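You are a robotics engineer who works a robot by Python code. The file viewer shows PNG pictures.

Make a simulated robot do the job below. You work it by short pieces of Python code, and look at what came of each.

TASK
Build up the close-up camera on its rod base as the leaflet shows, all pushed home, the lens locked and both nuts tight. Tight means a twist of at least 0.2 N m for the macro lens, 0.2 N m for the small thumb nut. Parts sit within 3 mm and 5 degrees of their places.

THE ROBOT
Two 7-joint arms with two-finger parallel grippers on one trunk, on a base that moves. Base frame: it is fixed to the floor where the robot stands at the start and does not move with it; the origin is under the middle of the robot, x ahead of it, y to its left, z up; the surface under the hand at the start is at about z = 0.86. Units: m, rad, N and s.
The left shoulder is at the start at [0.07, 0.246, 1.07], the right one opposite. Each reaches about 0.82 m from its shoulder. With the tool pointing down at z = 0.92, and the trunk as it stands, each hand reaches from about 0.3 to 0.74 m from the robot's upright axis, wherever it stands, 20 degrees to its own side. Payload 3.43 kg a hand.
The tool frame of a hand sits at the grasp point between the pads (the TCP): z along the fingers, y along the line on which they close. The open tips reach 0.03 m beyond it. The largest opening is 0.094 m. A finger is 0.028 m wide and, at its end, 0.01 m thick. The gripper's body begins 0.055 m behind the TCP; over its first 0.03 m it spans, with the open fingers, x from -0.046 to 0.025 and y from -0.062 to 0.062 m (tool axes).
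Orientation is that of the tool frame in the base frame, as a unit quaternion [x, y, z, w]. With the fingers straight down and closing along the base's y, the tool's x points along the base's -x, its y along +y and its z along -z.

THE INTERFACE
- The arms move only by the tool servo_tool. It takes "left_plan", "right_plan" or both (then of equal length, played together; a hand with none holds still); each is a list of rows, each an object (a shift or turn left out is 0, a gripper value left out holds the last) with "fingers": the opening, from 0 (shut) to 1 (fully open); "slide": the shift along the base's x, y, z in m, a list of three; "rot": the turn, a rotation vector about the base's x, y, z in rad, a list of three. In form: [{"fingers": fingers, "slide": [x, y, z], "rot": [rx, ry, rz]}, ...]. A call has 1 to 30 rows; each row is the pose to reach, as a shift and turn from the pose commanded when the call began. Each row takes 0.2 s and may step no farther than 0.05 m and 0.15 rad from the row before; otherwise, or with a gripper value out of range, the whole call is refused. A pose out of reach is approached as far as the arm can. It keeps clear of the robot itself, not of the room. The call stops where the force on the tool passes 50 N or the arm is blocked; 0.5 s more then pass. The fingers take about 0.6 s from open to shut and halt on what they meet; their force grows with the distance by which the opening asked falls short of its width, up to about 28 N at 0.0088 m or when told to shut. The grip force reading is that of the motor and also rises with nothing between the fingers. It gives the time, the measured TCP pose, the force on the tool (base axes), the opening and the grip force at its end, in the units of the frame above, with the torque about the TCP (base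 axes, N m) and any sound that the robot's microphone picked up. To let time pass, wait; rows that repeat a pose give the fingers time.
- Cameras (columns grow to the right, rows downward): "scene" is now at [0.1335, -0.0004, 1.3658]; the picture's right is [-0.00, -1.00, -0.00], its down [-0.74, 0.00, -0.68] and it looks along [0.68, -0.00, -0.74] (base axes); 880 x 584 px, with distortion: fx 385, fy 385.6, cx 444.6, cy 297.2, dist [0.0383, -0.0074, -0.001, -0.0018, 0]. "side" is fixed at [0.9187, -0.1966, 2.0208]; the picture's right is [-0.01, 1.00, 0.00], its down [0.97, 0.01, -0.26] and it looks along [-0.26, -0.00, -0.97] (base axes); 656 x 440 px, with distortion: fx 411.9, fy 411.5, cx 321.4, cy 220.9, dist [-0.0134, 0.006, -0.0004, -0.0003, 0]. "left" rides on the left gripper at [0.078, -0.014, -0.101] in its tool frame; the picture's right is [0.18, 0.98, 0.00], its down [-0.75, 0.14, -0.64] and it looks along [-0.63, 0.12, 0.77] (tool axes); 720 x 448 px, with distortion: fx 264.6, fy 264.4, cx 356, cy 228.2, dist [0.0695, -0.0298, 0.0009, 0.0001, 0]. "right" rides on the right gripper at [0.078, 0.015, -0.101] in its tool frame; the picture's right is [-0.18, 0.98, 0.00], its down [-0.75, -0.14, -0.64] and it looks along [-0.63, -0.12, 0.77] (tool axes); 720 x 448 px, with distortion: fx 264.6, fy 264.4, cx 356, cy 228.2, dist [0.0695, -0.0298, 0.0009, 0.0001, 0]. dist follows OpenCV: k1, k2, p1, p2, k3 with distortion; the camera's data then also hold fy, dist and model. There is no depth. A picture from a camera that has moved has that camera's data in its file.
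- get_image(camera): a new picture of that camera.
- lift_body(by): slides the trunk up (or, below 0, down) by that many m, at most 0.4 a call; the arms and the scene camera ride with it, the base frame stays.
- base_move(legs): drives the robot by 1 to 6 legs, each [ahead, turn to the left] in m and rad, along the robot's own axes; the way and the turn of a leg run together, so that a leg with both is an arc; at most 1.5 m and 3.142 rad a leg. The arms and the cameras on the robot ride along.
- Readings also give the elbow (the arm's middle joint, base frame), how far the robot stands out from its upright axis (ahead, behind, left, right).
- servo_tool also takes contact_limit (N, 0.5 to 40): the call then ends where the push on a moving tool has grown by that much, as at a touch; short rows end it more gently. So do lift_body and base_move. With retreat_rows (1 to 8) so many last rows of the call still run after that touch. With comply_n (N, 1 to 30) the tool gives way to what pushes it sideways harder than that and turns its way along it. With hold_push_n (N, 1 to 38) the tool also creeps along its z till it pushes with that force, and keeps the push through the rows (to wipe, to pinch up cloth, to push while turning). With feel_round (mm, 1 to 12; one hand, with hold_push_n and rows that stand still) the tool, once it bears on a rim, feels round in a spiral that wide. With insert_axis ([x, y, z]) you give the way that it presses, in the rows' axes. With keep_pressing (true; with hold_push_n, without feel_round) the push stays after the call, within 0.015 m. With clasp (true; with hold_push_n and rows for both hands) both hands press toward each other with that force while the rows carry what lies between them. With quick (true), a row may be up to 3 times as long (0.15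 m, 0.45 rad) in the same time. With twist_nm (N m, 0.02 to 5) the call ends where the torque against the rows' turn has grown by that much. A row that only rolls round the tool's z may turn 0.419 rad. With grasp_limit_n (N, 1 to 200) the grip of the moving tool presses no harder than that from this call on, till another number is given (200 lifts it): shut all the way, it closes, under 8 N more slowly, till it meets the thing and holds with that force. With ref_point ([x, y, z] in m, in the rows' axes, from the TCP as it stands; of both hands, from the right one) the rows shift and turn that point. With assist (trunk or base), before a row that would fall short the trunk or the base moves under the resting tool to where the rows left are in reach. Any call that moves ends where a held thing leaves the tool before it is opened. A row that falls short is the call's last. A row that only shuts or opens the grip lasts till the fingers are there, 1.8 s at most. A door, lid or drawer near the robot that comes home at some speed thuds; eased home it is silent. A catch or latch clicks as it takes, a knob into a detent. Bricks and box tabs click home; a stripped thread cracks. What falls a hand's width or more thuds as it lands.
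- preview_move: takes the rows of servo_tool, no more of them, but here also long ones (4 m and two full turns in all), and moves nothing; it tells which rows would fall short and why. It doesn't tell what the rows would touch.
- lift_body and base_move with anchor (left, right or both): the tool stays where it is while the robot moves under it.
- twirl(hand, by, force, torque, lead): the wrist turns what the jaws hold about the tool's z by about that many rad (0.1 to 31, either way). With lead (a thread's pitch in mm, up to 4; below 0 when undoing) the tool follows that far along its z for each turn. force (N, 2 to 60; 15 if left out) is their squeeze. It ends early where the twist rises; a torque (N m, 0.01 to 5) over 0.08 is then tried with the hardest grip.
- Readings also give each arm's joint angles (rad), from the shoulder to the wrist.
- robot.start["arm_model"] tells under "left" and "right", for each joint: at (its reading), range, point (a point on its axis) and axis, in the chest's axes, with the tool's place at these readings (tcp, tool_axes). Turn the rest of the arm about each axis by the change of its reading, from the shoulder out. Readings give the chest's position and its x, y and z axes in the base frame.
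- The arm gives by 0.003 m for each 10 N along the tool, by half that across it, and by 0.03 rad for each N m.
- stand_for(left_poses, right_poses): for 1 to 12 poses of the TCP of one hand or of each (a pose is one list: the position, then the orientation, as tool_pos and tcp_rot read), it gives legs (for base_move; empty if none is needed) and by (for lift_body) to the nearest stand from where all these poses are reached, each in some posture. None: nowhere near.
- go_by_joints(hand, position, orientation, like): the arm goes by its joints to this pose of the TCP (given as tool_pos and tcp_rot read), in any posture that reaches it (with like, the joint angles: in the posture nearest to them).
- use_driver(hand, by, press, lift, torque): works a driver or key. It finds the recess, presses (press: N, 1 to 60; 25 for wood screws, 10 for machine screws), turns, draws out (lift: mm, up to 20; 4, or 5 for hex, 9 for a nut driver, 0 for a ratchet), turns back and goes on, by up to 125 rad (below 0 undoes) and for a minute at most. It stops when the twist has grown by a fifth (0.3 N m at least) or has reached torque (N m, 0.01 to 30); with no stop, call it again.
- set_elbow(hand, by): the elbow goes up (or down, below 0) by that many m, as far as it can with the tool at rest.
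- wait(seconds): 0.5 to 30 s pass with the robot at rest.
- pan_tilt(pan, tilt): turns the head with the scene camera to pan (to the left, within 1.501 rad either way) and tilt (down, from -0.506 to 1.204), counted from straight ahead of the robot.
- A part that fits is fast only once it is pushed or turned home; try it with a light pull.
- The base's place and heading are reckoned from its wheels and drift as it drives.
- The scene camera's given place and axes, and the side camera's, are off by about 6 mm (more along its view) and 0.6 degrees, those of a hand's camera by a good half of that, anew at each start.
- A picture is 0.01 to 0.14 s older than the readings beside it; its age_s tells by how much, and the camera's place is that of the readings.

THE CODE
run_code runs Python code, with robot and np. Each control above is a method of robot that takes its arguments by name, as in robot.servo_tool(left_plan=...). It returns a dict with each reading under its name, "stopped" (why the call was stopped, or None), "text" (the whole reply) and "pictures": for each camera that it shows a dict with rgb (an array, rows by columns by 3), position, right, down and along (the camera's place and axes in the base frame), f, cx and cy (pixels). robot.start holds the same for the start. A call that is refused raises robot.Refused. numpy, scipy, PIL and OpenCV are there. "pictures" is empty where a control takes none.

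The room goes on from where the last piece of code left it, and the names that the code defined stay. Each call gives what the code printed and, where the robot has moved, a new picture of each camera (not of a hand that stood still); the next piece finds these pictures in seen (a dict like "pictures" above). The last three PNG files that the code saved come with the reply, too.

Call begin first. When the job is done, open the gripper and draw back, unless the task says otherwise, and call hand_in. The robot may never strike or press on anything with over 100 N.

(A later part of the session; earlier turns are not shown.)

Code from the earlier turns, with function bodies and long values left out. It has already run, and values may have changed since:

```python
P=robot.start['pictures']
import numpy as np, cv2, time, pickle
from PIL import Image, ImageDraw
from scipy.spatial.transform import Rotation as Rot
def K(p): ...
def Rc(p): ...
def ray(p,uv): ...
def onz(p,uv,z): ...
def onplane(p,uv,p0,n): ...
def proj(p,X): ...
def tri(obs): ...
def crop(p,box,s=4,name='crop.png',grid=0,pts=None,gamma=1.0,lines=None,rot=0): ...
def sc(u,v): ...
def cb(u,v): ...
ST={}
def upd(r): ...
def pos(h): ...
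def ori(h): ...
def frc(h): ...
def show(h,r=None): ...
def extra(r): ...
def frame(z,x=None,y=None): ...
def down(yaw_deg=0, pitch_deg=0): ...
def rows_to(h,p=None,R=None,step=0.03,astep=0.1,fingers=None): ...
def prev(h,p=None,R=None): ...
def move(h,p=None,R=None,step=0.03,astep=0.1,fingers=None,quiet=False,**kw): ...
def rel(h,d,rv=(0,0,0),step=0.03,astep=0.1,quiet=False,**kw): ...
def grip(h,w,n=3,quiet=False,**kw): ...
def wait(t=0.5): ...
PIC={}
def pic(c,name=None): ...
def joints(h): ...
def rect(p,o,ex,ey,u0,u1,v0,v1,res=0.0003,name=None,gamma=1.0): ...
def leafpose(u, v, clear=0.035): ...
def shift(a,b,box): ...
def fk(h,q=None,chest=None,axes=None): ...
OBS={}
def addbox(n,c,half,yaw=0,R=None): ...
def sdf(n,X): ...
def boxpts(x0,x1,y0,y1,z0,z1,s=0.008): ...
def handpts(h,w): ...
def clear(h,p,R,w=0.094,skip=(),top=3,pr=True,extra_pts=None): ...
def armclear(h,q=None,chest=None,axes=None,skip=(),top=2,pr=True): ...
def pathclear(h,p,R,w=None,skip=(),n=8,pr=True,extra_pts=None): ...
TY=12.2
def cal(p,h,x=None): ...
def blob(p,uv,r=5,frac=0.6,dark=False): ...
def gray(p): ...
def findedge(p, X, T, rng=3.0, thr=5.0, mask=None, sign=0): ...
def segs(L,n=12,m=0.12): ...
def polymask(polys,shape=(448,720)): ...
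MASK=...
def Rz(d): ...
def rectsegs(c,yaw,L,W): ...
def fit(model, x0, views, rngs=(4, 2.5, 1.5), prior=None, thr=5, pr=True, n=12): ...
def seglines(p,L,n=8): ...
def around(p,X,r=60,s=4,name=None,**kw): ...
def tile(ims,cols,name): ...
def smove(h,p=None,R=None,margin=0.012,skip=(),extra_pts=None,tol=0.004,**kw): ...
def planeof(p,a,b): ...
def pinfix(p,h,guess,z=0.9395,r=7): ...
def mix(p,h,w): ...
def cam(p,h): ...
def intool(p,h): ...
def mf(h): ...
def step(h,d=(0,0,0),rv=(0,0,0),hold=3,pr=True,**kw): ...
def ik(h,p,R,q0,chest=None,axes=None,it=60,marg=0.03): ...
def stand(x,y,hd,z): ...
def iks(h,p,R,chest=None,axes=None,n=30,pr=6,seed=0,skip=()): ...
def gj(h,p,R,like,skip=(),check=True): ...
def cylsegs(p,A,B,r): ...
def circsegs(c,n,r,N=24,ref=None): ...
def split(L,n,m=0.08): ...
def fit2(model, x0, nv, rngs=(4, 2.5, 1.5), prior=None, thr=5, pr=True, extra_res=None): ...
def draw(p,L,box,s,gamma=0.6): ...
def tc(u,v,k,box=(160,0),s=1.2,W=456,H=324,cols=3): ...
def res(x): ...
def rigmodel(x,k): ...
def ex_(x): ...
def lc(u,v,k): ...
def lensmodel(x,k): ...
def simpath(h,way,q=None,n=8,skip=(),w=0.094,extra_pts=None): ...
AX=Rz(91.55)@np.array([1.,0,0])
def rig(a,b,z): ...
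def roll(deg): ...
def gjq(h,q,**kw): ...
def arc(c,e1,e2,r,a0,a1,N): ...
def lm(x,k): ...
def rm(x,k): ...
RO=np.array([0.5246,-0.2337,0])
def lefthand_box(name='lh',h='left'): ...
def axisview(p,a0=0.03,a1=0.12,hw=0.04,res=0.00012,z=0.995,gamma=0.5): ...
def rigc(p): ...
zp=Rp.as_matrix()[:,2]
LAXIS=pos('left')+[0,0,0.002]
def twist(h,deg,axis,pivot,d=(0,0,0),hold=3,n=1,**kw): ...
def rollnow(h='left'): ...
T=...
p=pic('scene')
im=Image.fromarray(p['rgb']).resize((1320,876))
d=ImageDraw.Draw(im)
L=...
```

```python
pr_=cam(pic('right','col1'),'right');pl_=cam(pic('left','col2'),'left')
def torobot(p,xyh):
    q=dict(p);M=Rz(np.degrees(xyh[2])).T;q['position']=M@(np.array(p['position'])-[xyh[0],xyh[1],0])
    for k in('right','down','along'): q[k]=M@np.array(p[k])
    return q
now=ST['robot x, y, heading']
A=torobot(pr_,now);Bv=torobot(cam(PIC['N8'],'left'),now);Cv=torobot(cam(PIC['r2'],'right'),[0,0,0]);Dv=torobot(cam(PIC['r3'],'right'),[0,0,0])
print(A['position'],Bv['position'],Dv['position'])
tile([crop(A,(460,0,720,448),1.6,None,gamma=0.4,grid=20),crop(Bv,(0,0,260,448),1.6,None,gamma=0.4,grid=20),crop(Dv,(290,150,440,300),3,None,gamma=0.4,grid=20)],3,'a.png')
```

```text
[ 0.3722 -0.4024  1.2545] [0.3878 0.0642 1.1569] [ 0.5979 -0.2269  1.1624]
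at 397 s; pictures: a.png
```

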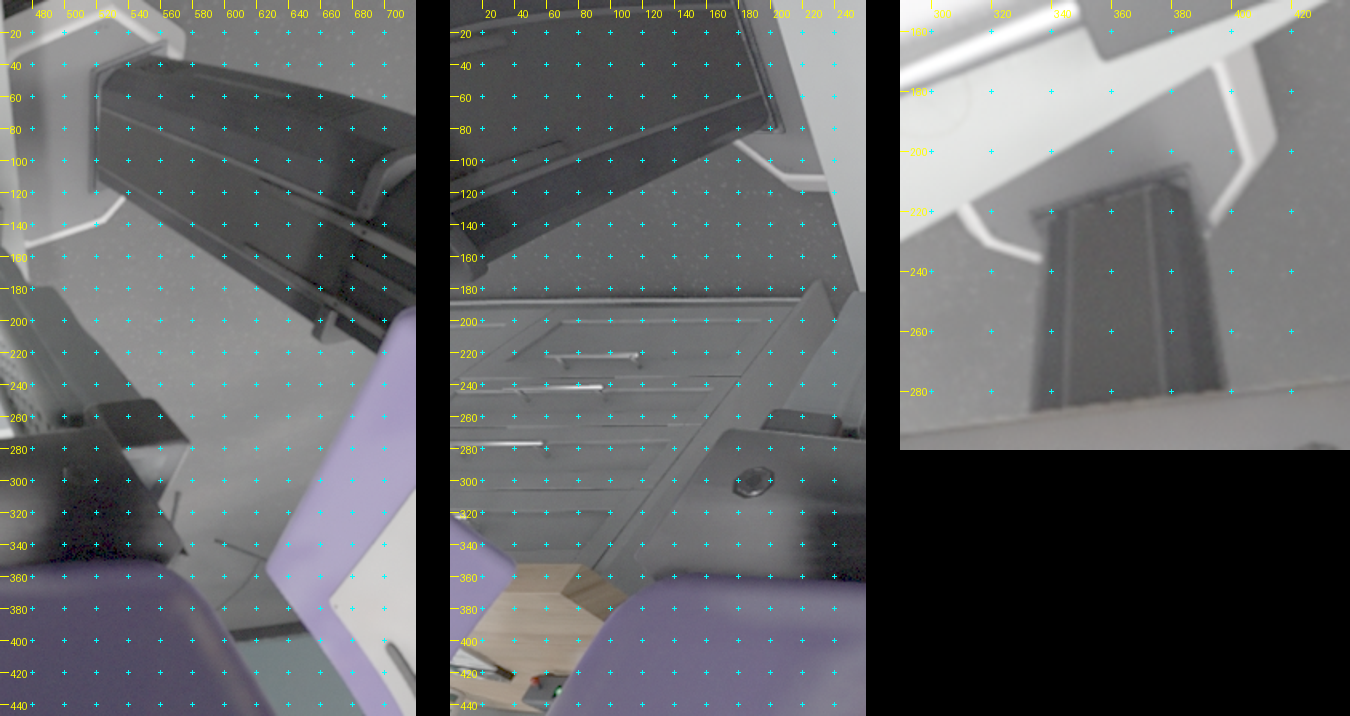

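```python
print('col foot right',tri([(A,(517,44)),(Bv,(208,82)),(Dv,(386,204))]))
print('col foot left',tri([(A,(516,120)),(Dv,(333,220))]))
print('chest corners',onplane(A,(627,356),[0.127,0,0],[1,0,0]),onplane(A,(708,195),[0.127,0,0],[1,0,0]),onplane(Bv,(40,355),[0.127,0,0],[1,0,0]),ST['chest position'])
sd=torobot(pic('side'),now);print([onplane(sd,q,[0.127,0,0],[1,0,0]).round(3) for q in[(297,85),(415,62),(287,8)]])
_arm0=armclear
def armclear(h,q=None,chest=None,axes=None,skip=(),top=2,pr=True):
    pts,_,_,_=fk(h,q,chest,axes);out=[]
    for k,(a,b,r) in {'upper':(1,3,.065),'fore1':(3,4,.055),'fore2':(4,5,.042),'wrist':(5,5,.055)}.items():
        Y=np.linspace(pts[a],pts[b],15)
        for n in OBS:
            if n not in skip: out.append((round(float(sdf(n,Y).min()-r),4),k,n))
    out.sort()
    if pr: print('arm clear',out[:top])
    return out[:top]
def bestik(h,p,R,st,n=9):
    c,a=stand(*st);best=None
    for q2,q3,q5 in[(0.1,0.0,1.0),(0.3,0.5,0.3),(0.5,1.0,-0.5),(0.0,-0.5,1.3),(0.8,1.3,-0.7),(0.1,1.3,-0.7)]:
        for q7 in(-1.5,1.5):
            q,ok=ik(h,p,R,[2.0,q2,q3,1.2,q5,-1.4,q7],c,a,it=30)
            if ok:
                cl=armclear(h,q,c,a,pr=False)[0]
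                if best is None or cl[0]>best[0][0]: best=(cl,q.round(2),fk(h,q,c,a)[0][3].round(2))
    return best
for h,st in[('left',(0.27,0.0,12,1.255)),('left',(0.31,0.0,12,1.255)),('left',(0.33,-0.1,12,1.255)),('right',(0.27,0.05,45,1.255)),('right',(0.28,0.03,60,1.255)),('right',(0.27,0.25,12,1.255)),('right',(0.24,0.4,12,1.255))]:
    print(h,st,bestik(h,[0.8455,0.313,0.897],down(190),st))
```

```text
col foot right (array([-0.0631, -0.1225,  0.2312]), [[-1.2, -0.6], [-0.3, -0.2], [-0.3, 0.7]])
col foot left (array([-0.0712,  0.131 ,  0.2164]), [[-0.7, -0.7], [-0.4, 0.7]])
chest corners [0.127  0.1527 1.0548] [ 0.127  -0.1671  1.0523] [ 0.127  -0.1598  1.0494] [0.1402, -0.1276, 1.2121]
[array([ 0.127, -0.168,  1.078]), array([0.127, 0.148, 1.086]), array([ 0.127, -0.173,  1.344])]
left (0.27, 0.0, 12, 1.255) ((0.006, 'fore2', 'leaflet'), array([ 1.77, -0.15, -0.07,  0.92,  0.4 , -1.  , -2.86]), array([0.58, 0.27, 1.28]))
left (0.31, 0.0, 12, 1.255) ((0.0231, 'fore2', 'leaflet'), array([ 1.91, -0.15, -0.04,  1.21,  0.34, -0.82, -2.93]), array([0.61, 0.27, 1.32]))
left (0.33, -0.1, 12, 1.255) ((0.0224, 'fore2', 'leaflet'), array([ 1.91,  0.16,  0.06,  1.2 ,  0.05, -0.83, -2.96]), array([0.61, 0.26, 1.32]))
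right (0.27, 0.05, 45, 1.255) ((0.0396, 'fore2', 'leaflet'), array([ 1.87,  0.16,  0.3 ,  1.19, -0.27, -0.88, -1.99]), array([0.72, 0.1 , 1.31]))
right (0.28, 0.03, 60, 1.255) ((0.0583, 'wrist', 'wall'), array([ 1.84,  0.82,  0.66,  1.5 , -0.99, -1.05, -1.51]), array([0.81, 0.05, 1.29]))
right (0.27, 0.25, 12, 1.255) ((0.0212, 'fore2', 'leaflet'), array([ 1.8 , -0.1 ,  0.46,  1.09, -0.34, -0.97, -2.21]), array([0.66, 0.13, 1.29]))
right (0.24, 0.4, 12, 1.255) ((0.0285, 'fore2', 'leaflet'), array([ 1.95, -0.14, -0.07,  1.3 ,  0.38, -0.76, -2.95]), array([0.62, 0.27, 1.33]))
at 397 s; pictures: none, as the robot has not moved
```

```python
print('leg foot',onz(P['scene'],(287,572),0.0),onz(PIC['dn'],(310,378),0.0))
smove('left',[0.47,0.10,1.20],down(-30),quiet=True)
smove('right',[0.62,-0.33,1.18],down(91.55),quiet=True)
r=upd(robot.lift_body(by=0.045));extra(r);print(ST['trunk travel left (down, up)'],ST['chest position'])
upd(robot.pan_tilt(pan=-0.45,tilt=0.9))
def drive_to(x,y,hd,back=False):
    x0,y0,h0=ST['robot x, y, heading'];d=np.hypot(x-x0,y-y0);a=np.arctan2(y-y0,x-x0)
    if back: a+=np.pi;d=-d
    wrap=lambda t:(t+np.pi)%(2*np.pi)-np.pi
    legs=[[0,wrap(a-h0)],[d,0],[0,wrap(np.radians(hd)-a)]] if abs(d)>0.005 else [[0,wrap(np.radians(hd)-h0)]]
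    legs=[[float(a_),float(b_)] for a_,b_ in legs if abs(a_)+abs(b_)>0.004];print(np.round(legs,3).tolist())
    r=upd(robot.base_move(legs=legs));extra(r);print(ST['robot x, y, heading'],r['stopped']);return r
drive_to(0.27,0.03,52);show('left');show('right')
```

```text
leg foot [0.3171 0.4507 0.    ] [0.3314 0.4606 0.    ]
[-0.837, 0.003] [0.1402, -0.1278, 1.254]
[[0.0, 0.672], [0.203, 0.0], [0.0, 0.024]]
[0.2693, 0.0314, 0.912] None
left pos [0.376  0.4171 1.2442] x [-0.984 -0.177  0.002] z [-0.002  0.002 -1.   ] F [-0.1, 0.5, -0.1] T [0.01, 0.04, -0.02] open 0.0937 grip 0.1 stop None
right pos [0.7664 0.187  1.224 ] x [ 0.66  -0.751  0.002] z [-0.002 -0.004 -1.   ] F [0.1, -0.1, 0.3] T [0.03, 0.01, -0.01] open 0.0939 grip 0.0 stop None
at 407 s; pictures: scene, right, left, side
```

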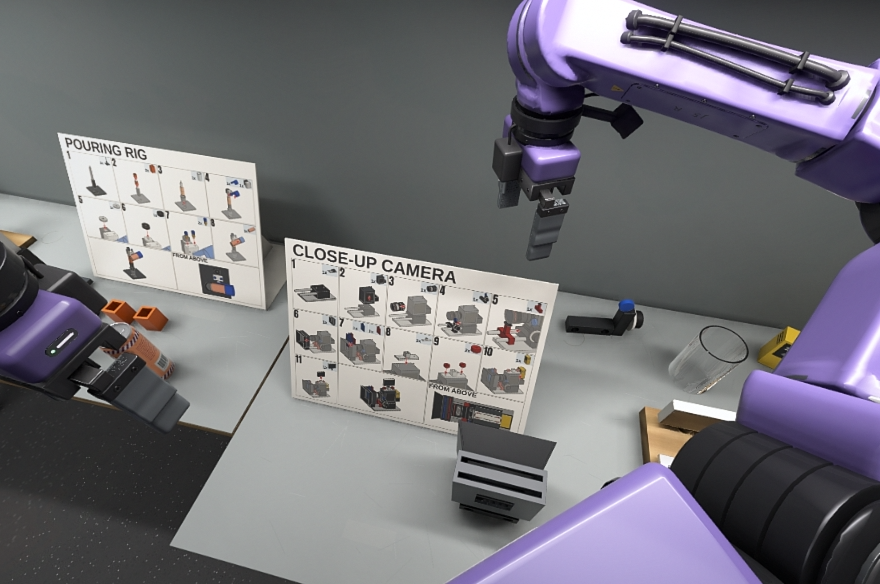

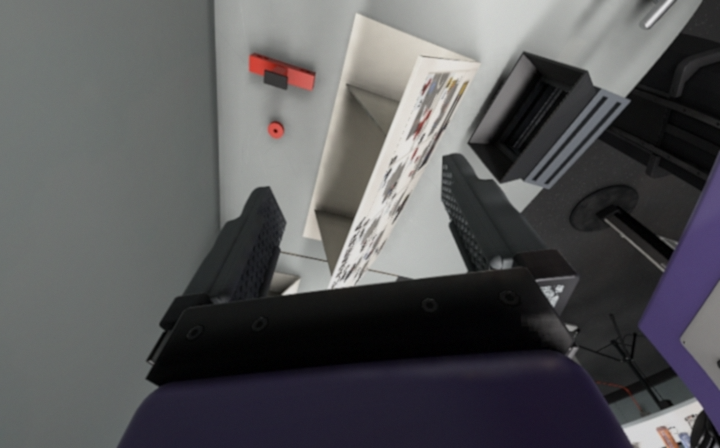

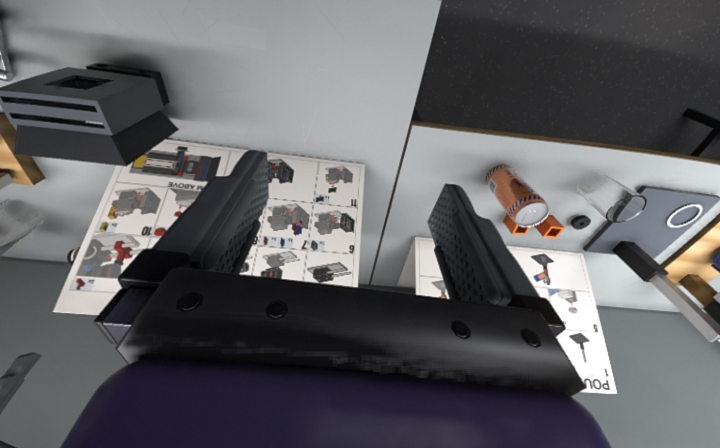

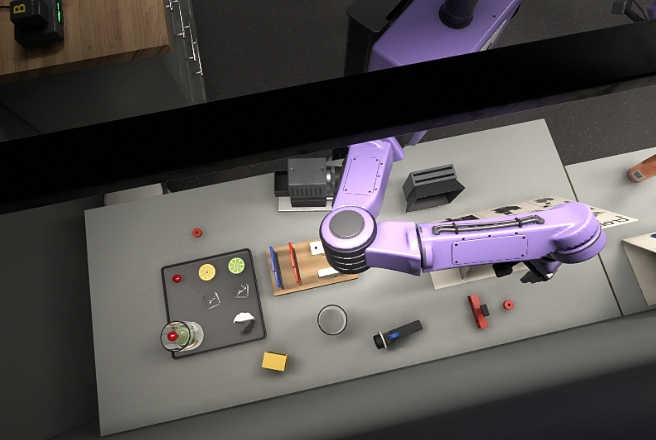

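```python
addbox('wall',[1.0136+0.041,0,1.3],[0.04,1.5,1.0],TY)
p=cam(pic('right','F0'),'right');print('wall line',onz(p,(215,10),0.86),onz(p,(219,220),0.86),'leaflet TR',tri([(p,(420,57)),(cam(pic('left'),'left'),(54,312))]))
print('leaf foot',onz(p,(357,14),0.862),onz(p,(305,237),0.862))
smove('right',[0.87,0.03,1.2],down(110),quiet=True)
for i,(p_,y_,t_) in enumerate([([0.90,0.0,1.03],110,0),([0.88,0.0,1.02],22,15),([0.89,0.03,1.02],-60,10)]):
    smove('right',p_,down(y_,t_),quiet=True);wait(.5);pic('right','F%d'%(i+1));joints('right');armclear('right')
tile([around(cam(PIC['F%d'%i],'right'),[0.915,0.01,0.91],(130,110),2.5,gamma=0.5) for i in(1,2,3)],2,'a.png')
```

```text
wall line [0.9603 0.2203 0.86  ] [0.8767 0.5817 0.86  ] leaflet TR (array([0.7589, 0.119 , 1.1225]), [[-0.8, 0.5], [-0.5, -0.1]])
leaf foot [0.7974 0.1262 0.862 ] [0.6956 0.5322 0.862 ]
right [2.567, 2.004, 0.719, 1.957, -1.072, -2.243, -0.124] elbow [0.6994, -0.2591, 1.1544] chest [0.2696, 0.0305, 1.2557]
arm clear [(0.0573, 'wrist', 'wall'), (0.0703, 'fore2', 'wall')]
right [2.403, 2.197, 0.838, 2.208, -1.452, -1.979, 1.293] elbow [0.6466, -0.287, 1.13] chest [0.2694, 0.0306, 1.2556]
arm clear [(0.0524, 'upper', 'body'), (0.0624, 'fore1', 'body')]
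right [2.269, 1.723, 0.792, 1.99, -1.152, -2.019, 2.932] elbow [0.7307, -0.2455, 1.2259] chest [0.2695, 0.0307, 1.2552]
arm clear [(0.0683, 'wrist', 'wall'), (0.0813, 'fore2', 'wall')]
at 420 s; pictures: scene, right, side, a.png
```

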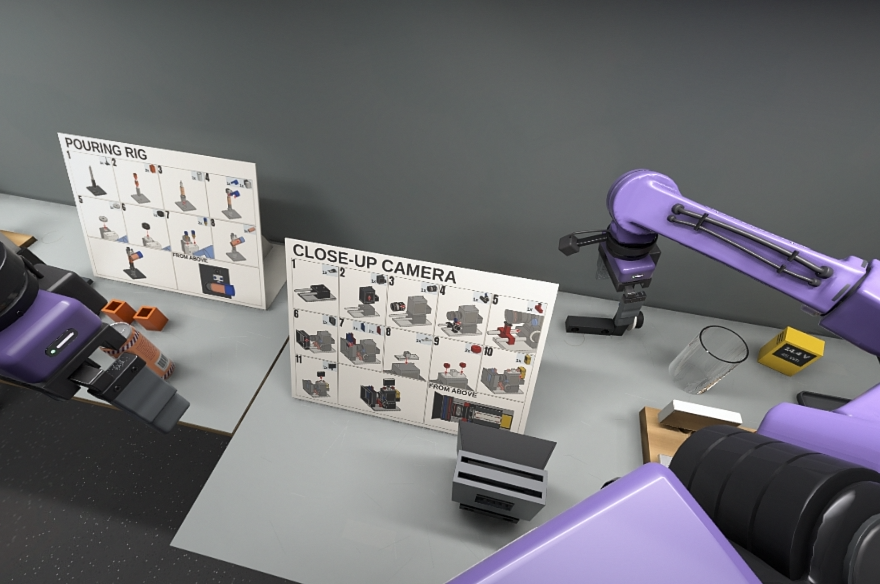

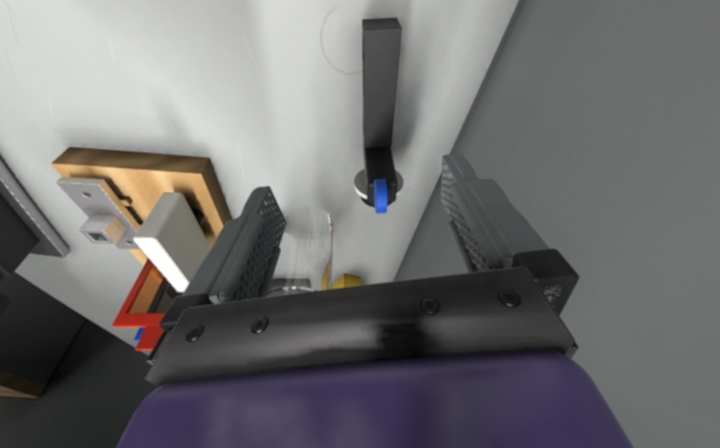

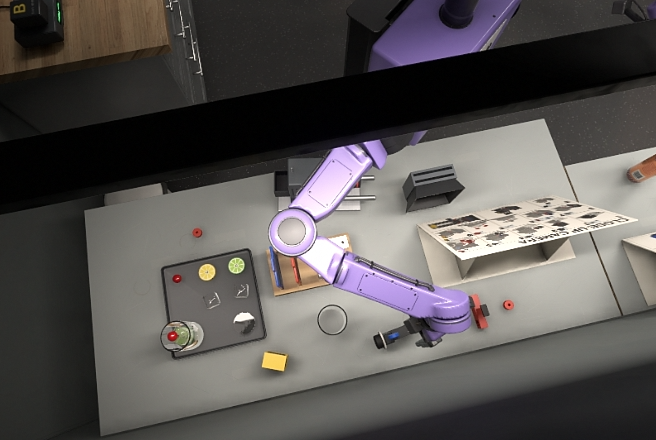

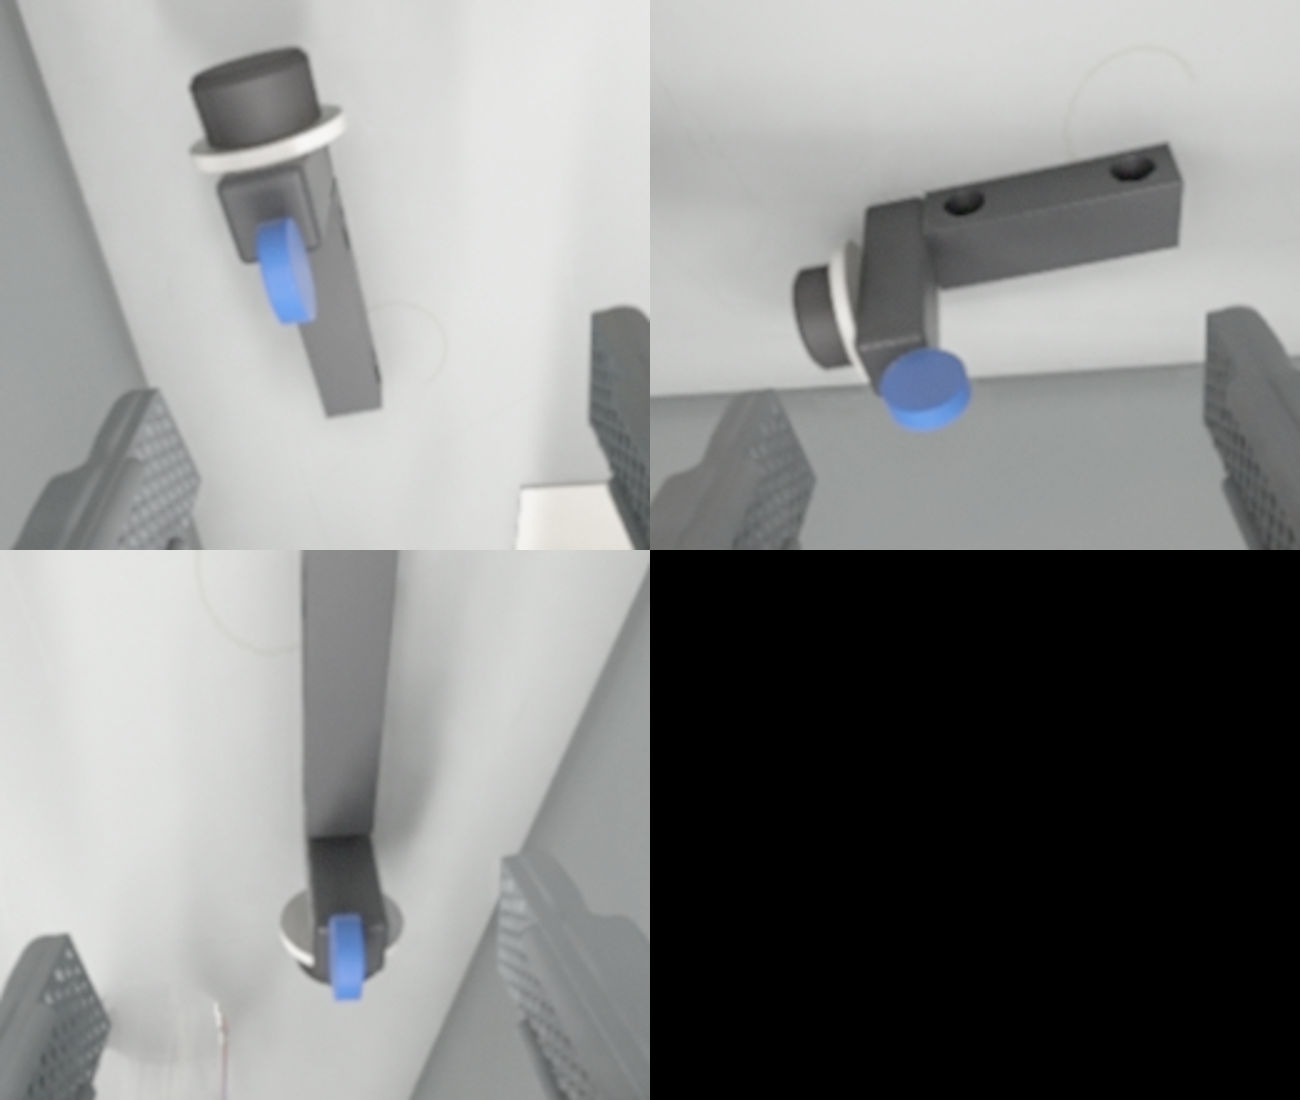

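```python
def amove(h,p=None,R=None,seg=0.06,aseg=0.5,armmin=0.02,lift_at=0.07,skip=(),margin=0.012,extra_pts=None,**kw):
    p=pos(h) if p is None else np.array(p,float);R=ori(h) if R is None else R
    b=pathclear(h,p,R,skip=skip,pr=False,extra_pts=extra_pts)
    if b[0]<margin: raise Exception('too close %s'%(b,))
    p0,R0=pos(h),ori(h);rv=(R*R0.inv()).as_rotvec();n=int(max(1,np.ceil(np.linalg.norm(p-p0)/seg),np.ceil(np.linalg.norm(rv)/aseg)))
    kw.setdefault('quiet',True)
    for i in range(1,n+1):
        pp=p0+(p-p0)*i/n;RR=Rot.from_rotvec(rv*i/n)*R0
        q,ok=ik(h,pp,RR,ST[h+'_joint angles'],marg=0.0);c=armclear(h,q,skip=skip,pr=False)[0]
        if ok and c[0]<lift_at and c[1] in('upper','fore1'):
            upd(robot.set_elbow(hand=h,by=0.06));print('elbow up',c,ST[h+'_elbow'])
            q,ok=ik(h,pp,RR,ST[h+'_joint angles'],marg=0.0);c=armclear(h,q,skip=skip,pr=False)[0]
        if ok and c[0]<armmin: raise Exception('arm would be too close %s'%(c,))
        r=smove(h,pp,RR,margin=-1,**kw)
    return r
Fv=[cam(PIC['F%d'%i],'right') for i in(1,2,3)]
def fc(k,u,v):
    c=proj(Fv[k],[0.915,0.01,0.91]);return (Fv[k],tc(u,v,k,(int(c[0])-130,int(c[1])-110),2.5,650,550,2))
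pts={}
for n,o in {'bar end top near':[fc(0,382,407),fc(1,1182,181),(Fv[2],(363,29))],'bar end top far':[fc(0,328,417),fc(1,1178,246),(Fv[2],(402,28))],
 'bar post top far':[fc(1,944,288),fc(2,372,835)],'bar post top near':[fc(1,930,229),fc(2,308,836)],
 'post top inner near':[fc(0,320,248),fc(1,926,339),fc(2,315,930)],'post top outer near':[fc(0,303,164),fc(1,858,346)],
 'blue':[fc(0,286,270),fc(1,926,389),fc(2,347,957)],'knob face':[fc(0,248,68),fc(1,811,318)],'ring':[fc(0,268,135),fc(2,342,925),fc(1,851,305)]}.items():
    pts[n],e=tri(o);print(n,pts[n],e)
d=pts['bar end top near']+pts['bar end top far']-pts['bar post top far']-pts['bar post top near'];print(np.degrees(np.arctan2(d[1],d[0])),np.linalg.norm(d)/2)
U=d*[1,1,0]/np.linalg.norm(d[:2]);Vv=np.cross([0,0,1],U);E=(pts['bar end top near']+pts['bar end top far'])/2*[1,1,0]
for n in pts: print(n,(np.array([(pts[n]-E)@U,(pts[n]-E)@Vv,pts[n][2]-0.86])*1000).round(1))
for q in[(1132,167),(964,202),(1168,144),(866,209)]:
    X=onplane(*fc(1,*q),pts['bar end top near'],Vv);print(q,(np.array([(X-E)@U,X[2]-0.86])*1000).round(1))
```

```text
bar end top near [0.8837 0.0741 0.8869] [[0.2, 0.7], [-0.8, -0.7], [0.8, 0.1]]
bar end top far [0.9071 0.0833 0.8872] [[-0.5, 0.8], [-1.0, -0.2], [-0.9, -0.6]]
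bar post top far [0.9375 0.0017 0.8898] [[-0.6, 1.1], [-0.7, -1.1]]
bar post top near [ 0.915  -0.0065  0.889 ] [[-0.8, 1.5], [-0.9, -1.3]]
post top inner near [ 0.9171 -0.0089  0.9402] [[0.4, 2.0], [-2.1, -0.8], [1.0, -0.3]]
post top outer near [ 0.925  -0.029   0.9377] [[-1.0, 2.4], [-1.9, -1.0]]
blue [ 0.9258 -0.0068  0.9528] [[0.0, 0.9], [-0.7, -0.6], [0.4, 0.1]]
knob face [ 0.9438 -0.0446  0.9068] [[0.1, -0.3], [0.2, 0.1]]
ring [ 0.9374 -0.0298  0.9062] [[0.0, -2.0], [-0.9, -0.3], [1.5, 1.3]]
110.8537642849853 0.0868091820665388
bar end top near [-0.1 12.6 26.9]
bar end top far [  0.1 -12.6  27.2]
bar post top far [-86.9 -12.   29.8]
bar post top near [-86.6  12.   29. ]
post top inner near [-89.6  10.9  80.2]
post top outer near [-111.2   10.6   77.7]
blue [-90.7   2.   92.8]
knob face [-132.4   -1.3   46.8]
ring [-116.3   -0.6   46.2]
(1132, 167) [-13.8  14.3]
(964, 202) [-73.2  15.6]
(1168, 144) [0.4 4.7]
(866, 209) [-109.6    8.6]
at 420 s; pictures: none, as the robot has not moved
```

```python
def ffmodel(x,k,cams=Fv):
    R=Rz(x[2]);o=np.array([x[0],x[1],0.86]);W=lambda u,v,z:o+R@np.array([u,v,z]);L=[]
    H=x[3];t=x[4]/2
    L+=split([(W(0.044,-t,H),W(-0.04,-t,H))],10)+split([(W(0.044,-t,H),W(0.044,t,H))],4)
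    if k!=0: L+=split([(W(0.044,t,H),W(-0.04,t,H))],10)
    if k==1: L+=split([(W(0.044,t,x[5]),W(-0.068,t,x[5]))],10)
    return cams[k],MASK['right'],L
c0=E-0.044*U
xf=fit2(ffmodel,[c0[0],c0[1],110.85,0.027,0.024,0.002],3,rngs=(3,2,1.5))
FC=np.array([xf[0],xf[1],0]);FY=xf[2];U=Rz(FY)@[1,0,0]
post=FC-0.0535*U+[0,0,0.86+0.078+0.004]
print(post)
S=iks('right',post,down(FY+180),pr=6,n=40)
```

```text
fit [  0.9109   0.0375 111.3667   0.028    0.0263   0.0054] n 63 med px 0.21
[ 0.9304 -0.0124  0.942 ]
  m0.39 [ 2.16  0.26 -0.73  1.76 -2.48  0.74 -2.61] elb [0.73 0.07 1.39] (0.0291, 'wrist', 'wall')
  m0.75 [ 0.93  1.71  1.8   1.76  1.19  1.36 -1.36] elb [ 0.73 -0.25  1.27] (0.029, 'wrist', 'wall')
  m0.69 [ 2.27  0.4  -0.65  1.76  0.7  -0.63  1.09] elb [0.74 0.02 1.41] (0.029, 'wrist', 'wall')
  m0.75 [ 1.13  1.7   1.62  1.76  1.16  1.39 -1.37] elb [ 0.73 -0.25  1.26] (0.029, 'wrist', 'wall')
  m0.36 [ 2.29  1.82  0.64  1.76 -1.28 -1.65  2.64] elb [ 0.72 -0.26  1.2 ] (0.0289, 'wrist', 'wall')
  m0.38 [ 2.11  1.77  0.77  1.76 -1.26 -1.58  2.62] elb [ 0.72 -0.26  1.22] (0.0289, 'wrist', 'wall')
at 420 s; pictures: none, as the robot has not moved
```

```python
addbox('wall',[1.009+0.041,0,1.3],[0.04,1.5,1.0],TY)
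addbox('ff',FC+[0,0,0.874],[0.044,0.013,0.014],FY);addbox('ffpost',FC-0.056*U+[0,0,0.90],[0.012,0.013,0.04],FY);addbox('ffring',FC-0.079*U+[0,0,0.906],[0.009,0.024,0.024],FY);addbox('ffgear',FC-0.047*U+[0,0,0.953],[0.014,0.008,0.014],FY)
grip('right',0.05,quiet=True)
Rf=down(FY+180)
amove('right',[post[0],post[1],1.015],Rf);wait(.5);joints('right');armclear('right')
p=cam(pic('right','F4'),'right')
def ffm1(x,k):
    R=Rz(x[2]);o=np.array([x[0],x[1],0.86]);W=lambda u,v,z:o+R@np.array([u,v,z]);H=0.028;t=x[3]/2
    return p,MASK['right'],split([(W(0.04,-t,H),W(-0.04,-t,H)),(W(0.04,t,H),W(-0.04,t,H))],10)+split([(W(0.044,-t,H),W(0.044,t,H))],4)
x1=fit2(ffm1,[FC[0],FC[1],FY,0.025],1,rngs=(4,2))
draw(p,ffm1(x1,0)[2],(270,0,450,260),3,0.5).save('a.png');clear('right',post,Rf,0.05,top=5)
```

```text
Traceback (most recent call last):
  File "code73", line 6, in <module>
    amove('right',[post[0],post[1],1.015],Rf);wait(.5);joints('right');armclear('right')
    ~~~~~^^^^^^^^^^^^^^^^^^^^^^^^^^^^^^^^^^^^
  File "code71", line 5, in amove
    if b[0]<margin: raise Exception('too close %s'%(b,))
                    ^^^^^^^^^^^^^^^^^^^^^^^^^^^^^^^^^^^^
Exception: too close (0.0109, 'body', 'wall', np.float64(1.0))
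at 421 s; pictures: scene, right, side
```

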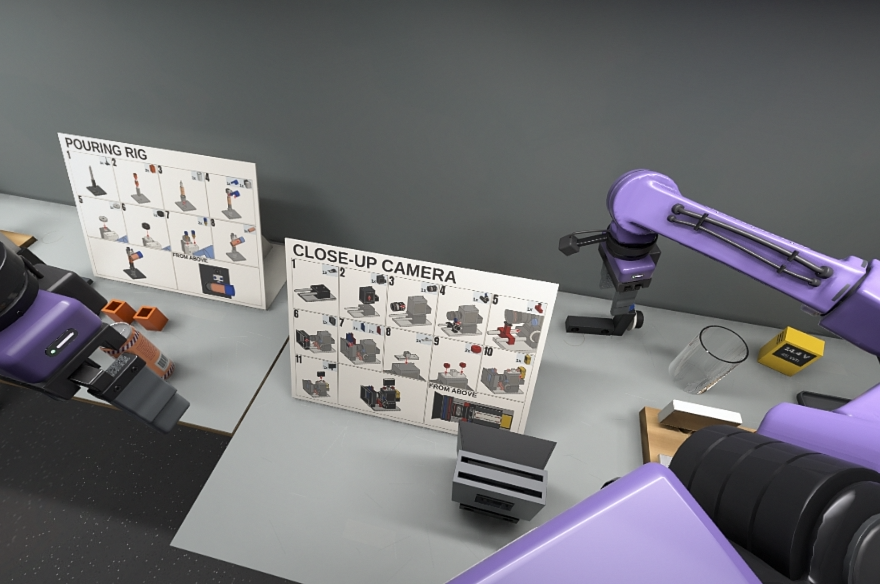

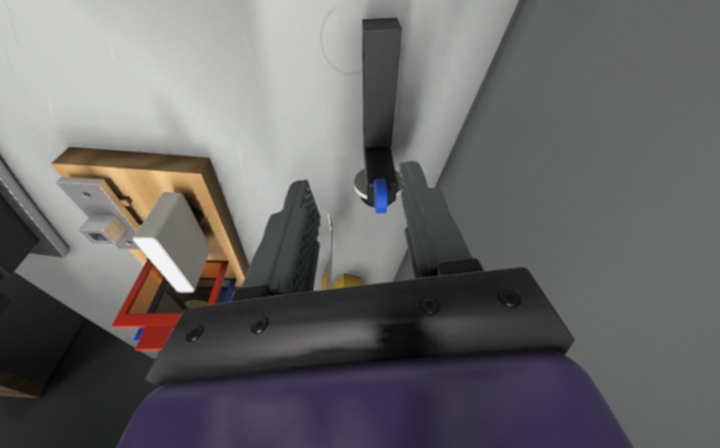

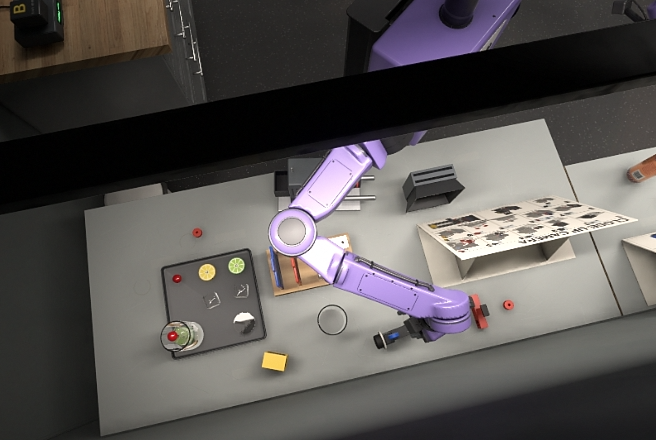

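```python
p=cam(pic('right'),'right');nw=Rz(TY)@[1,0,0]
print([(round(onz(p,q,0.86)@nw,4)) for q in[(519,2),(480,85),(455,142),(398,270)]],'model',np.array([1.009,0,0])@nw,'tcp',post@nw)
amove('right',[post[0],post[1],1.015],Rf,margin=0.008,contact_limit=4);wait(.5);joints('right');armclear('right')
p=cam(pic('right','F4'),'right')
def ffm1(x,k):
    R=Rz(x[2]);o=np.array([x[0],x[1],0.86]);W=lambda u,v,z:o+R@np.array([u,v,z]);H=0.028;t=x[3]/2
    return p,None,split([(W(0.04,-t,H),W(-0.04,-t,H)),(W(0.04,t,H),W(-0.04,t,H))],10)+split([(W(0.044,-t,H),W(0.044,t,H))],4)
x1=fit2(ffm1,[FC[0],FC[1],FY,0.025],1,rngs=(4,2))
draw(p,ffm1(x1,0)[2],(270,0,450,260),3,0.5).save('a.png');clear('right',post,Rf,0.05,top=5)
```

```text
[np.float64(0.9901), np.float64(0.9899), np.float64(0.9918), np.float64(0.9969)] model 0.9862126373346708 tcp 0.9068120156264196
right [2.337, 1.869, 0.824, 1.826, -1.115, -1.984, 2.798] elbow [0.7103, -0.2637, 1.1956] chest [0.2691, 0.0309, 1.2538]
arm clear [(0.0249, 'wrist', 'wall'), (0.0379, 'fore2', 'wall')]
fit [  0.91     0.0426 111.3294   0.0256] n 16 med px 0.06
clear [(0.0027, 'finger', 'ffring'), (0.0109, 'body', 'wall'), (0.012, 'finger', 'ffpost'), (0.017, 'finger', 'ffgear'), (0.0268, 'finger', 'ff')]
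at 424 s; pictures: scene, right, side, a.png
```

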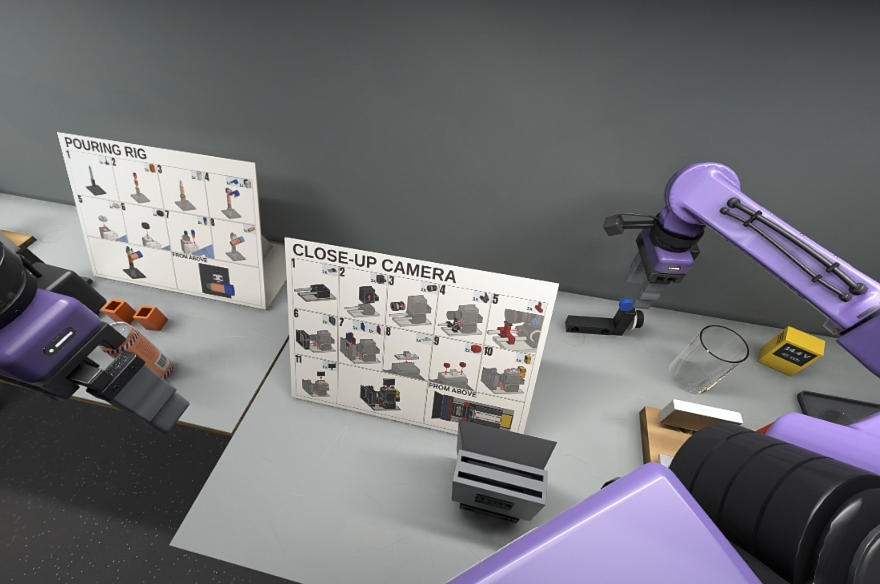

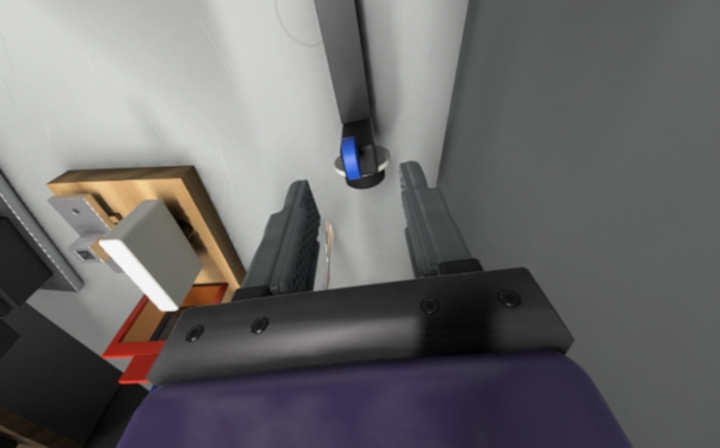

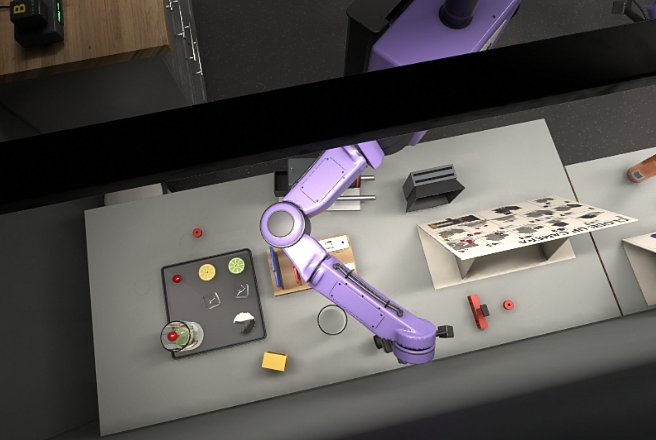

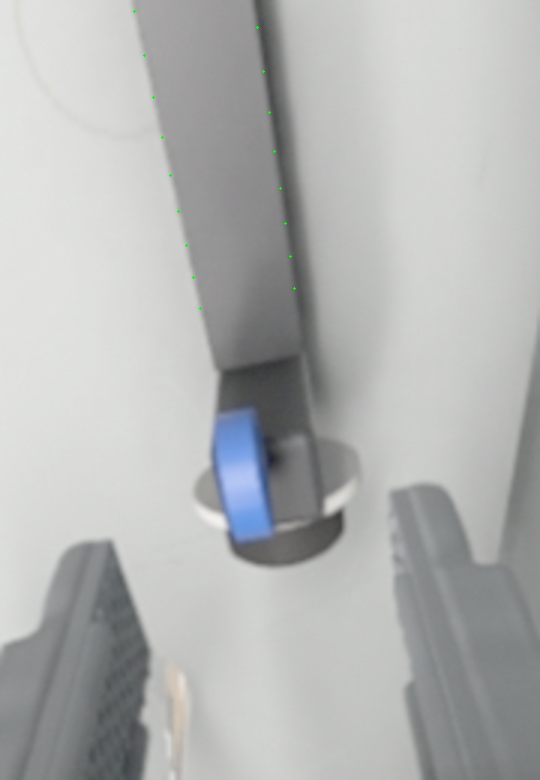

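```python
Vv=np.cross([0,0,1],U)
j=onz(p,(355.7,120.5),0.888);print('junction u,v',(j-FC)@U,(j-FC)@Vv)
tg=FC-0.0525*U-0.001*Vv+[0,0,0.943]
amove('right',tg,Rf,margin=0.001,step=0.01,contact_limit=4,seg=0.04);show('right')
grip('right',0.034,quiet=True);grip('right',0);wait(.5);pic('right','F5');ff_gp=pos('right').copy();ff_gR=ori('right')
for n in('ff','ffpost','ffring','ffgear'): del OBS[n]
rel('right',[-0.003,0,0.02],step=0.005,quiet=True);wait(1);show('right');print(mf('right'));pic('right','F6');joints('right')
```

```text
junction u,v -0.045236683645070955 -0.000912142608194225
right pos [ 0.9326 -0.0117  0.9431] x [-0.367  0.93  -0.001] z [ 0.003  0.001 -1.   ] F [-0.3, 0.1, -0.3] T [0.02, -0.03, 0.02] open 0.0498 grip 0.0 stop None
  >> right joints allow a turn about the tool's z of: [0.349, -5.76]
right pos [ 0.933  -0.0118  0.9428] x [-0.367  0.93  -0.001] z [ 0.003  0.001 -1.   ] F [0.1, 0.7, 0.2] T [-0.03, 0.0, 0.01] open 0.0254 grip 27.3 stop None
right pos [ 0.9274 -0.0125  0.9631] x [-0.367  0.93  -0.001] z [ 0.003  0.001 -1.   ] F [-0.1, -0.5, -2.4] T [-0.03, -0.02, 0.02] open 0.0254 grip 27.6 stop None
[-0.18 -0.04 -2.44]
right [2.337, 1.868, 0.679, 1.801, -1.255, -1.78, 2.697] elbow [0.7077, -0.2631, 1.1929] chest [0.2703, 0.0325, 1.2546]
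at 433 s; pictures: scene, right, side
```

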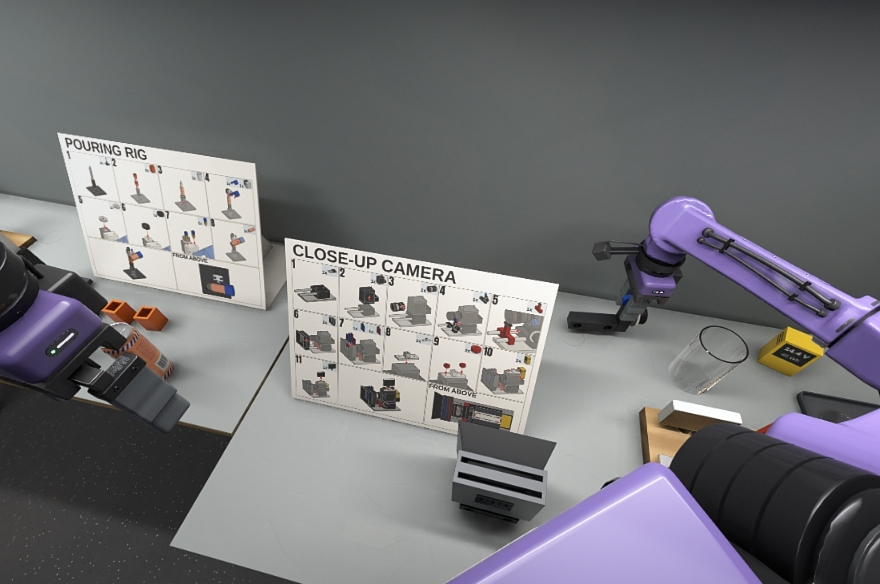

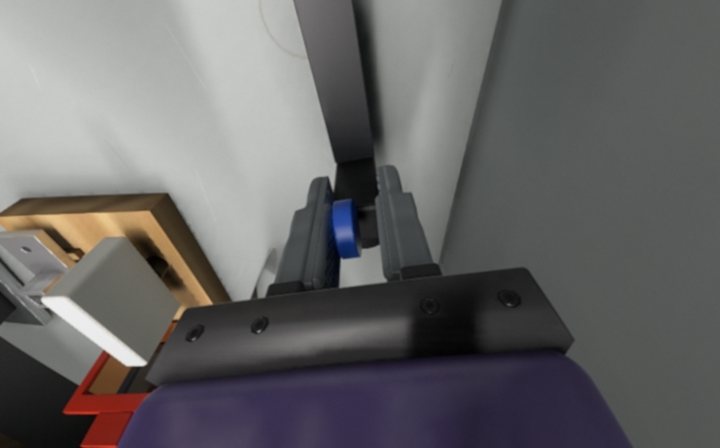

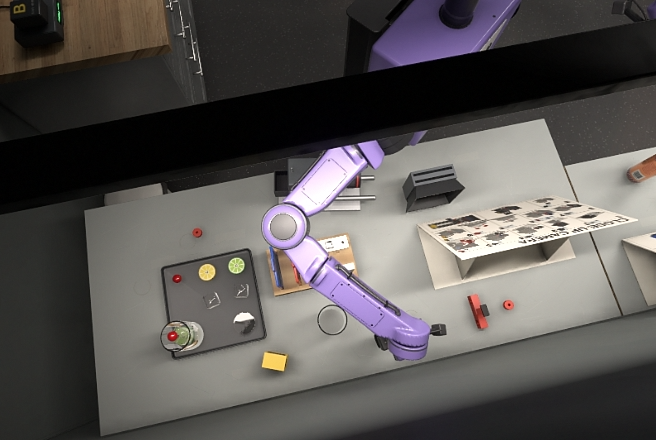

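```python
FFP=np.vstack([boxpts(-0.016,0.098,-.013,.013,0.055,0.084),boxpts(-.037,-.017,-.024,.024,0.012,0.062)])
amove('right',[0.90,-0.015,1.06],Rf,extra_pts=FFP,margin=0.008)
amove('right',[0.82,-0.06,1.18],Rf,extra_pts=FFP)
for y_ in(20,110,200): amove('right',[0.82,-0.06,1.19],down(y_),extra_pts=FFP,aseg=0.8);joints('right')
armclear('right')
upd(robot.pan_tilt(pan=-0.15,tilt=0.95))
drive_to(0.10,-0.10,12,back=True);show('right');show('left')
```

```text
right [1.649, 2.07, 1.923, 2.208, -0.36, -2.499, 1.714] elbow [0.6478, -0.3205, 1.2566] chest [0.2683, 0.0304, 1.2553]
right [1.778, 2.056, 1.82, 2.211, -0.325, -2.594, 0.232] elbow [0.651, -0.3196, 1.2472] chest [0.2692, 0.0301, 1.2607]
right [1.785, 2.056, 1.803, 2.211, -0.333, -2.59, -1.347] elbow [0.6501, -0.3163, 1.2456] chest [0.2704, 0.0303, 1.2626]
arm clear [(0.1304, 'upper', 'studF'), (0.1389, 'upper', 'studR')]
[[0.0, -0.252], [-0.214, 0.0], [0.0, -0.451]]
[0.097, -0.1006, 0.203] None
right pos [ 0.4596 -0.5289  1.1896] x [ 0.937 -0.348  0.004] z [ 0.004  0.001 -1.   ] F [-0.1, -0.7, -2.1] T [0.01, 0.04, 0.0] open 0.0254 grip 27.5 stop None
left pos [0.4298 0.1234 1.2443] x [-0.864  0.504 -0.001] z [ 0.003  0.003 -1.   ] F [-0.1, -0.5, -0.5] T [0.04, 0.0, 0.0] open 0.0937 grip 0.1 stop None
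at 456 s; pictures: scene, right, left, side
```

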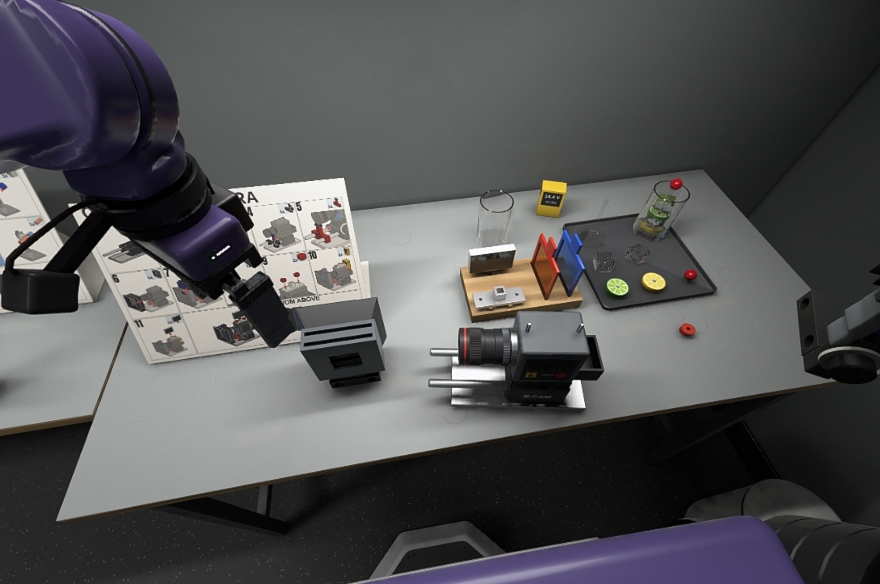

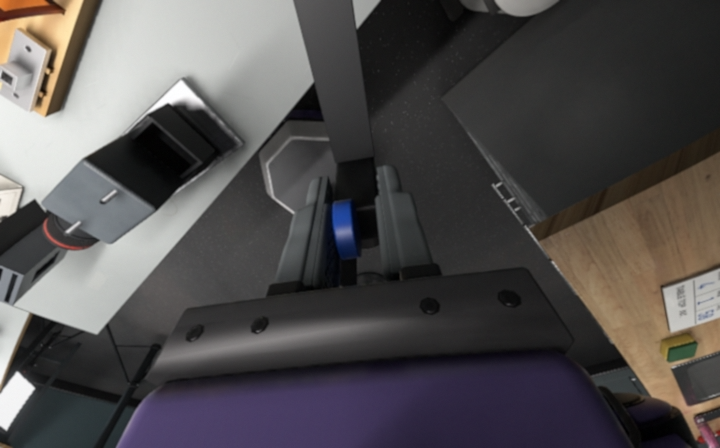

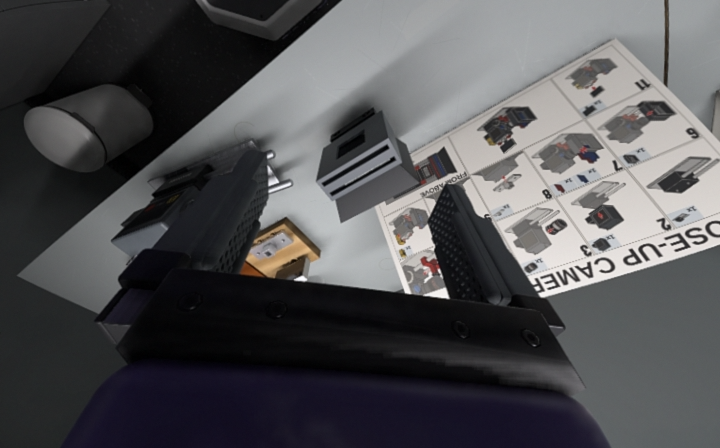

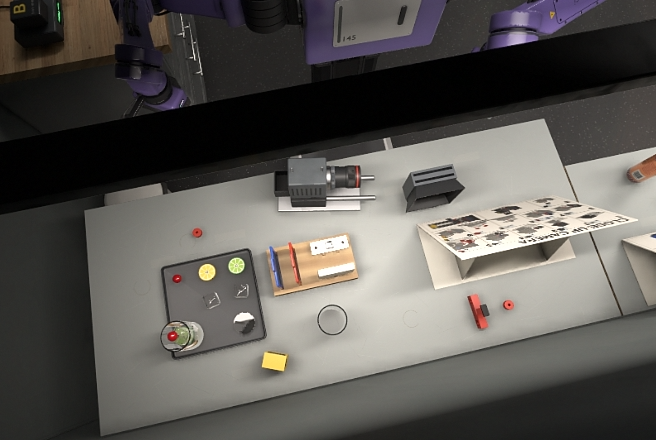

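```python
amove('left',[0.40,0.28,1.2],down(-30))
Rr=down(181.55)
amove('right',[0.47,-0.30,1.20],Rr,extra_pts=FFP);joints('right')
amove('right',rig(0.225,0.053,1.17),Rr,extra_pts=FFP);joints('right')
amove('right',rig(0.222,0.053,1.03),Rr,extra_pts=FFP);wait(.5);p=cam(pic('right','F7'),'right');joints('right');armclear('right')
def rodlines(p,RO_,yaw=91.55,z=0.91,a0=0.1,a1=0.187):
    R=Rz(yaw);W=lambda a,b,z:np.array([RO_[0],RO_[1],0])+R@np.array([a,b,z]);L=[]
    for sg in(-1,1): L+=cylsegs(p,W(a0,sg*0.03,z),W(a1,sg*0.03,z),0.0075)
    return L
crop(p,(280,0,580,280),3,'a.png',gamma=0.6,lines=seglines(p,rodlines(p,RO)),grid=20)
```

```text
right [1.78, 1.417, 1.833, 2.396, -0.312, -2.365, -1.047] elbow [0.3424, -0.5915, 1.2859] chest [0.0962, -0.102, 1.2617]
  >> right joints allow a turn about the tool's z of: [4.887, -2.793]
Traceback (most recent call last):
  File "code77", line 5, in <module>
    amove('right',rig(0.225,0.053,1.17),Rr,extra_pts=FFP);joints('right')
    ~~~~~^^^^^^^^^^^^^^^^^^^^^^^^^^^^^^^^^^^^^^^^^^^^^^^^
  File "code71", line 15, in amove
    r=smove(h,pp,RR,margin=-1,**kw)
  File "code14", line 11, in smove
    extra(r); raise Exception('fell short by %.4f m %.3f rad'%(e,a))
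              ^^^^^^^^^^^^^^^^^^^^^^^^^^^^^^^^^^^^^^^^^^^^^^^^^^^^^^
Exception: fell short by 0.0054 m 0.003 rad
at 469 s; pictures: scene, right, left, side
```

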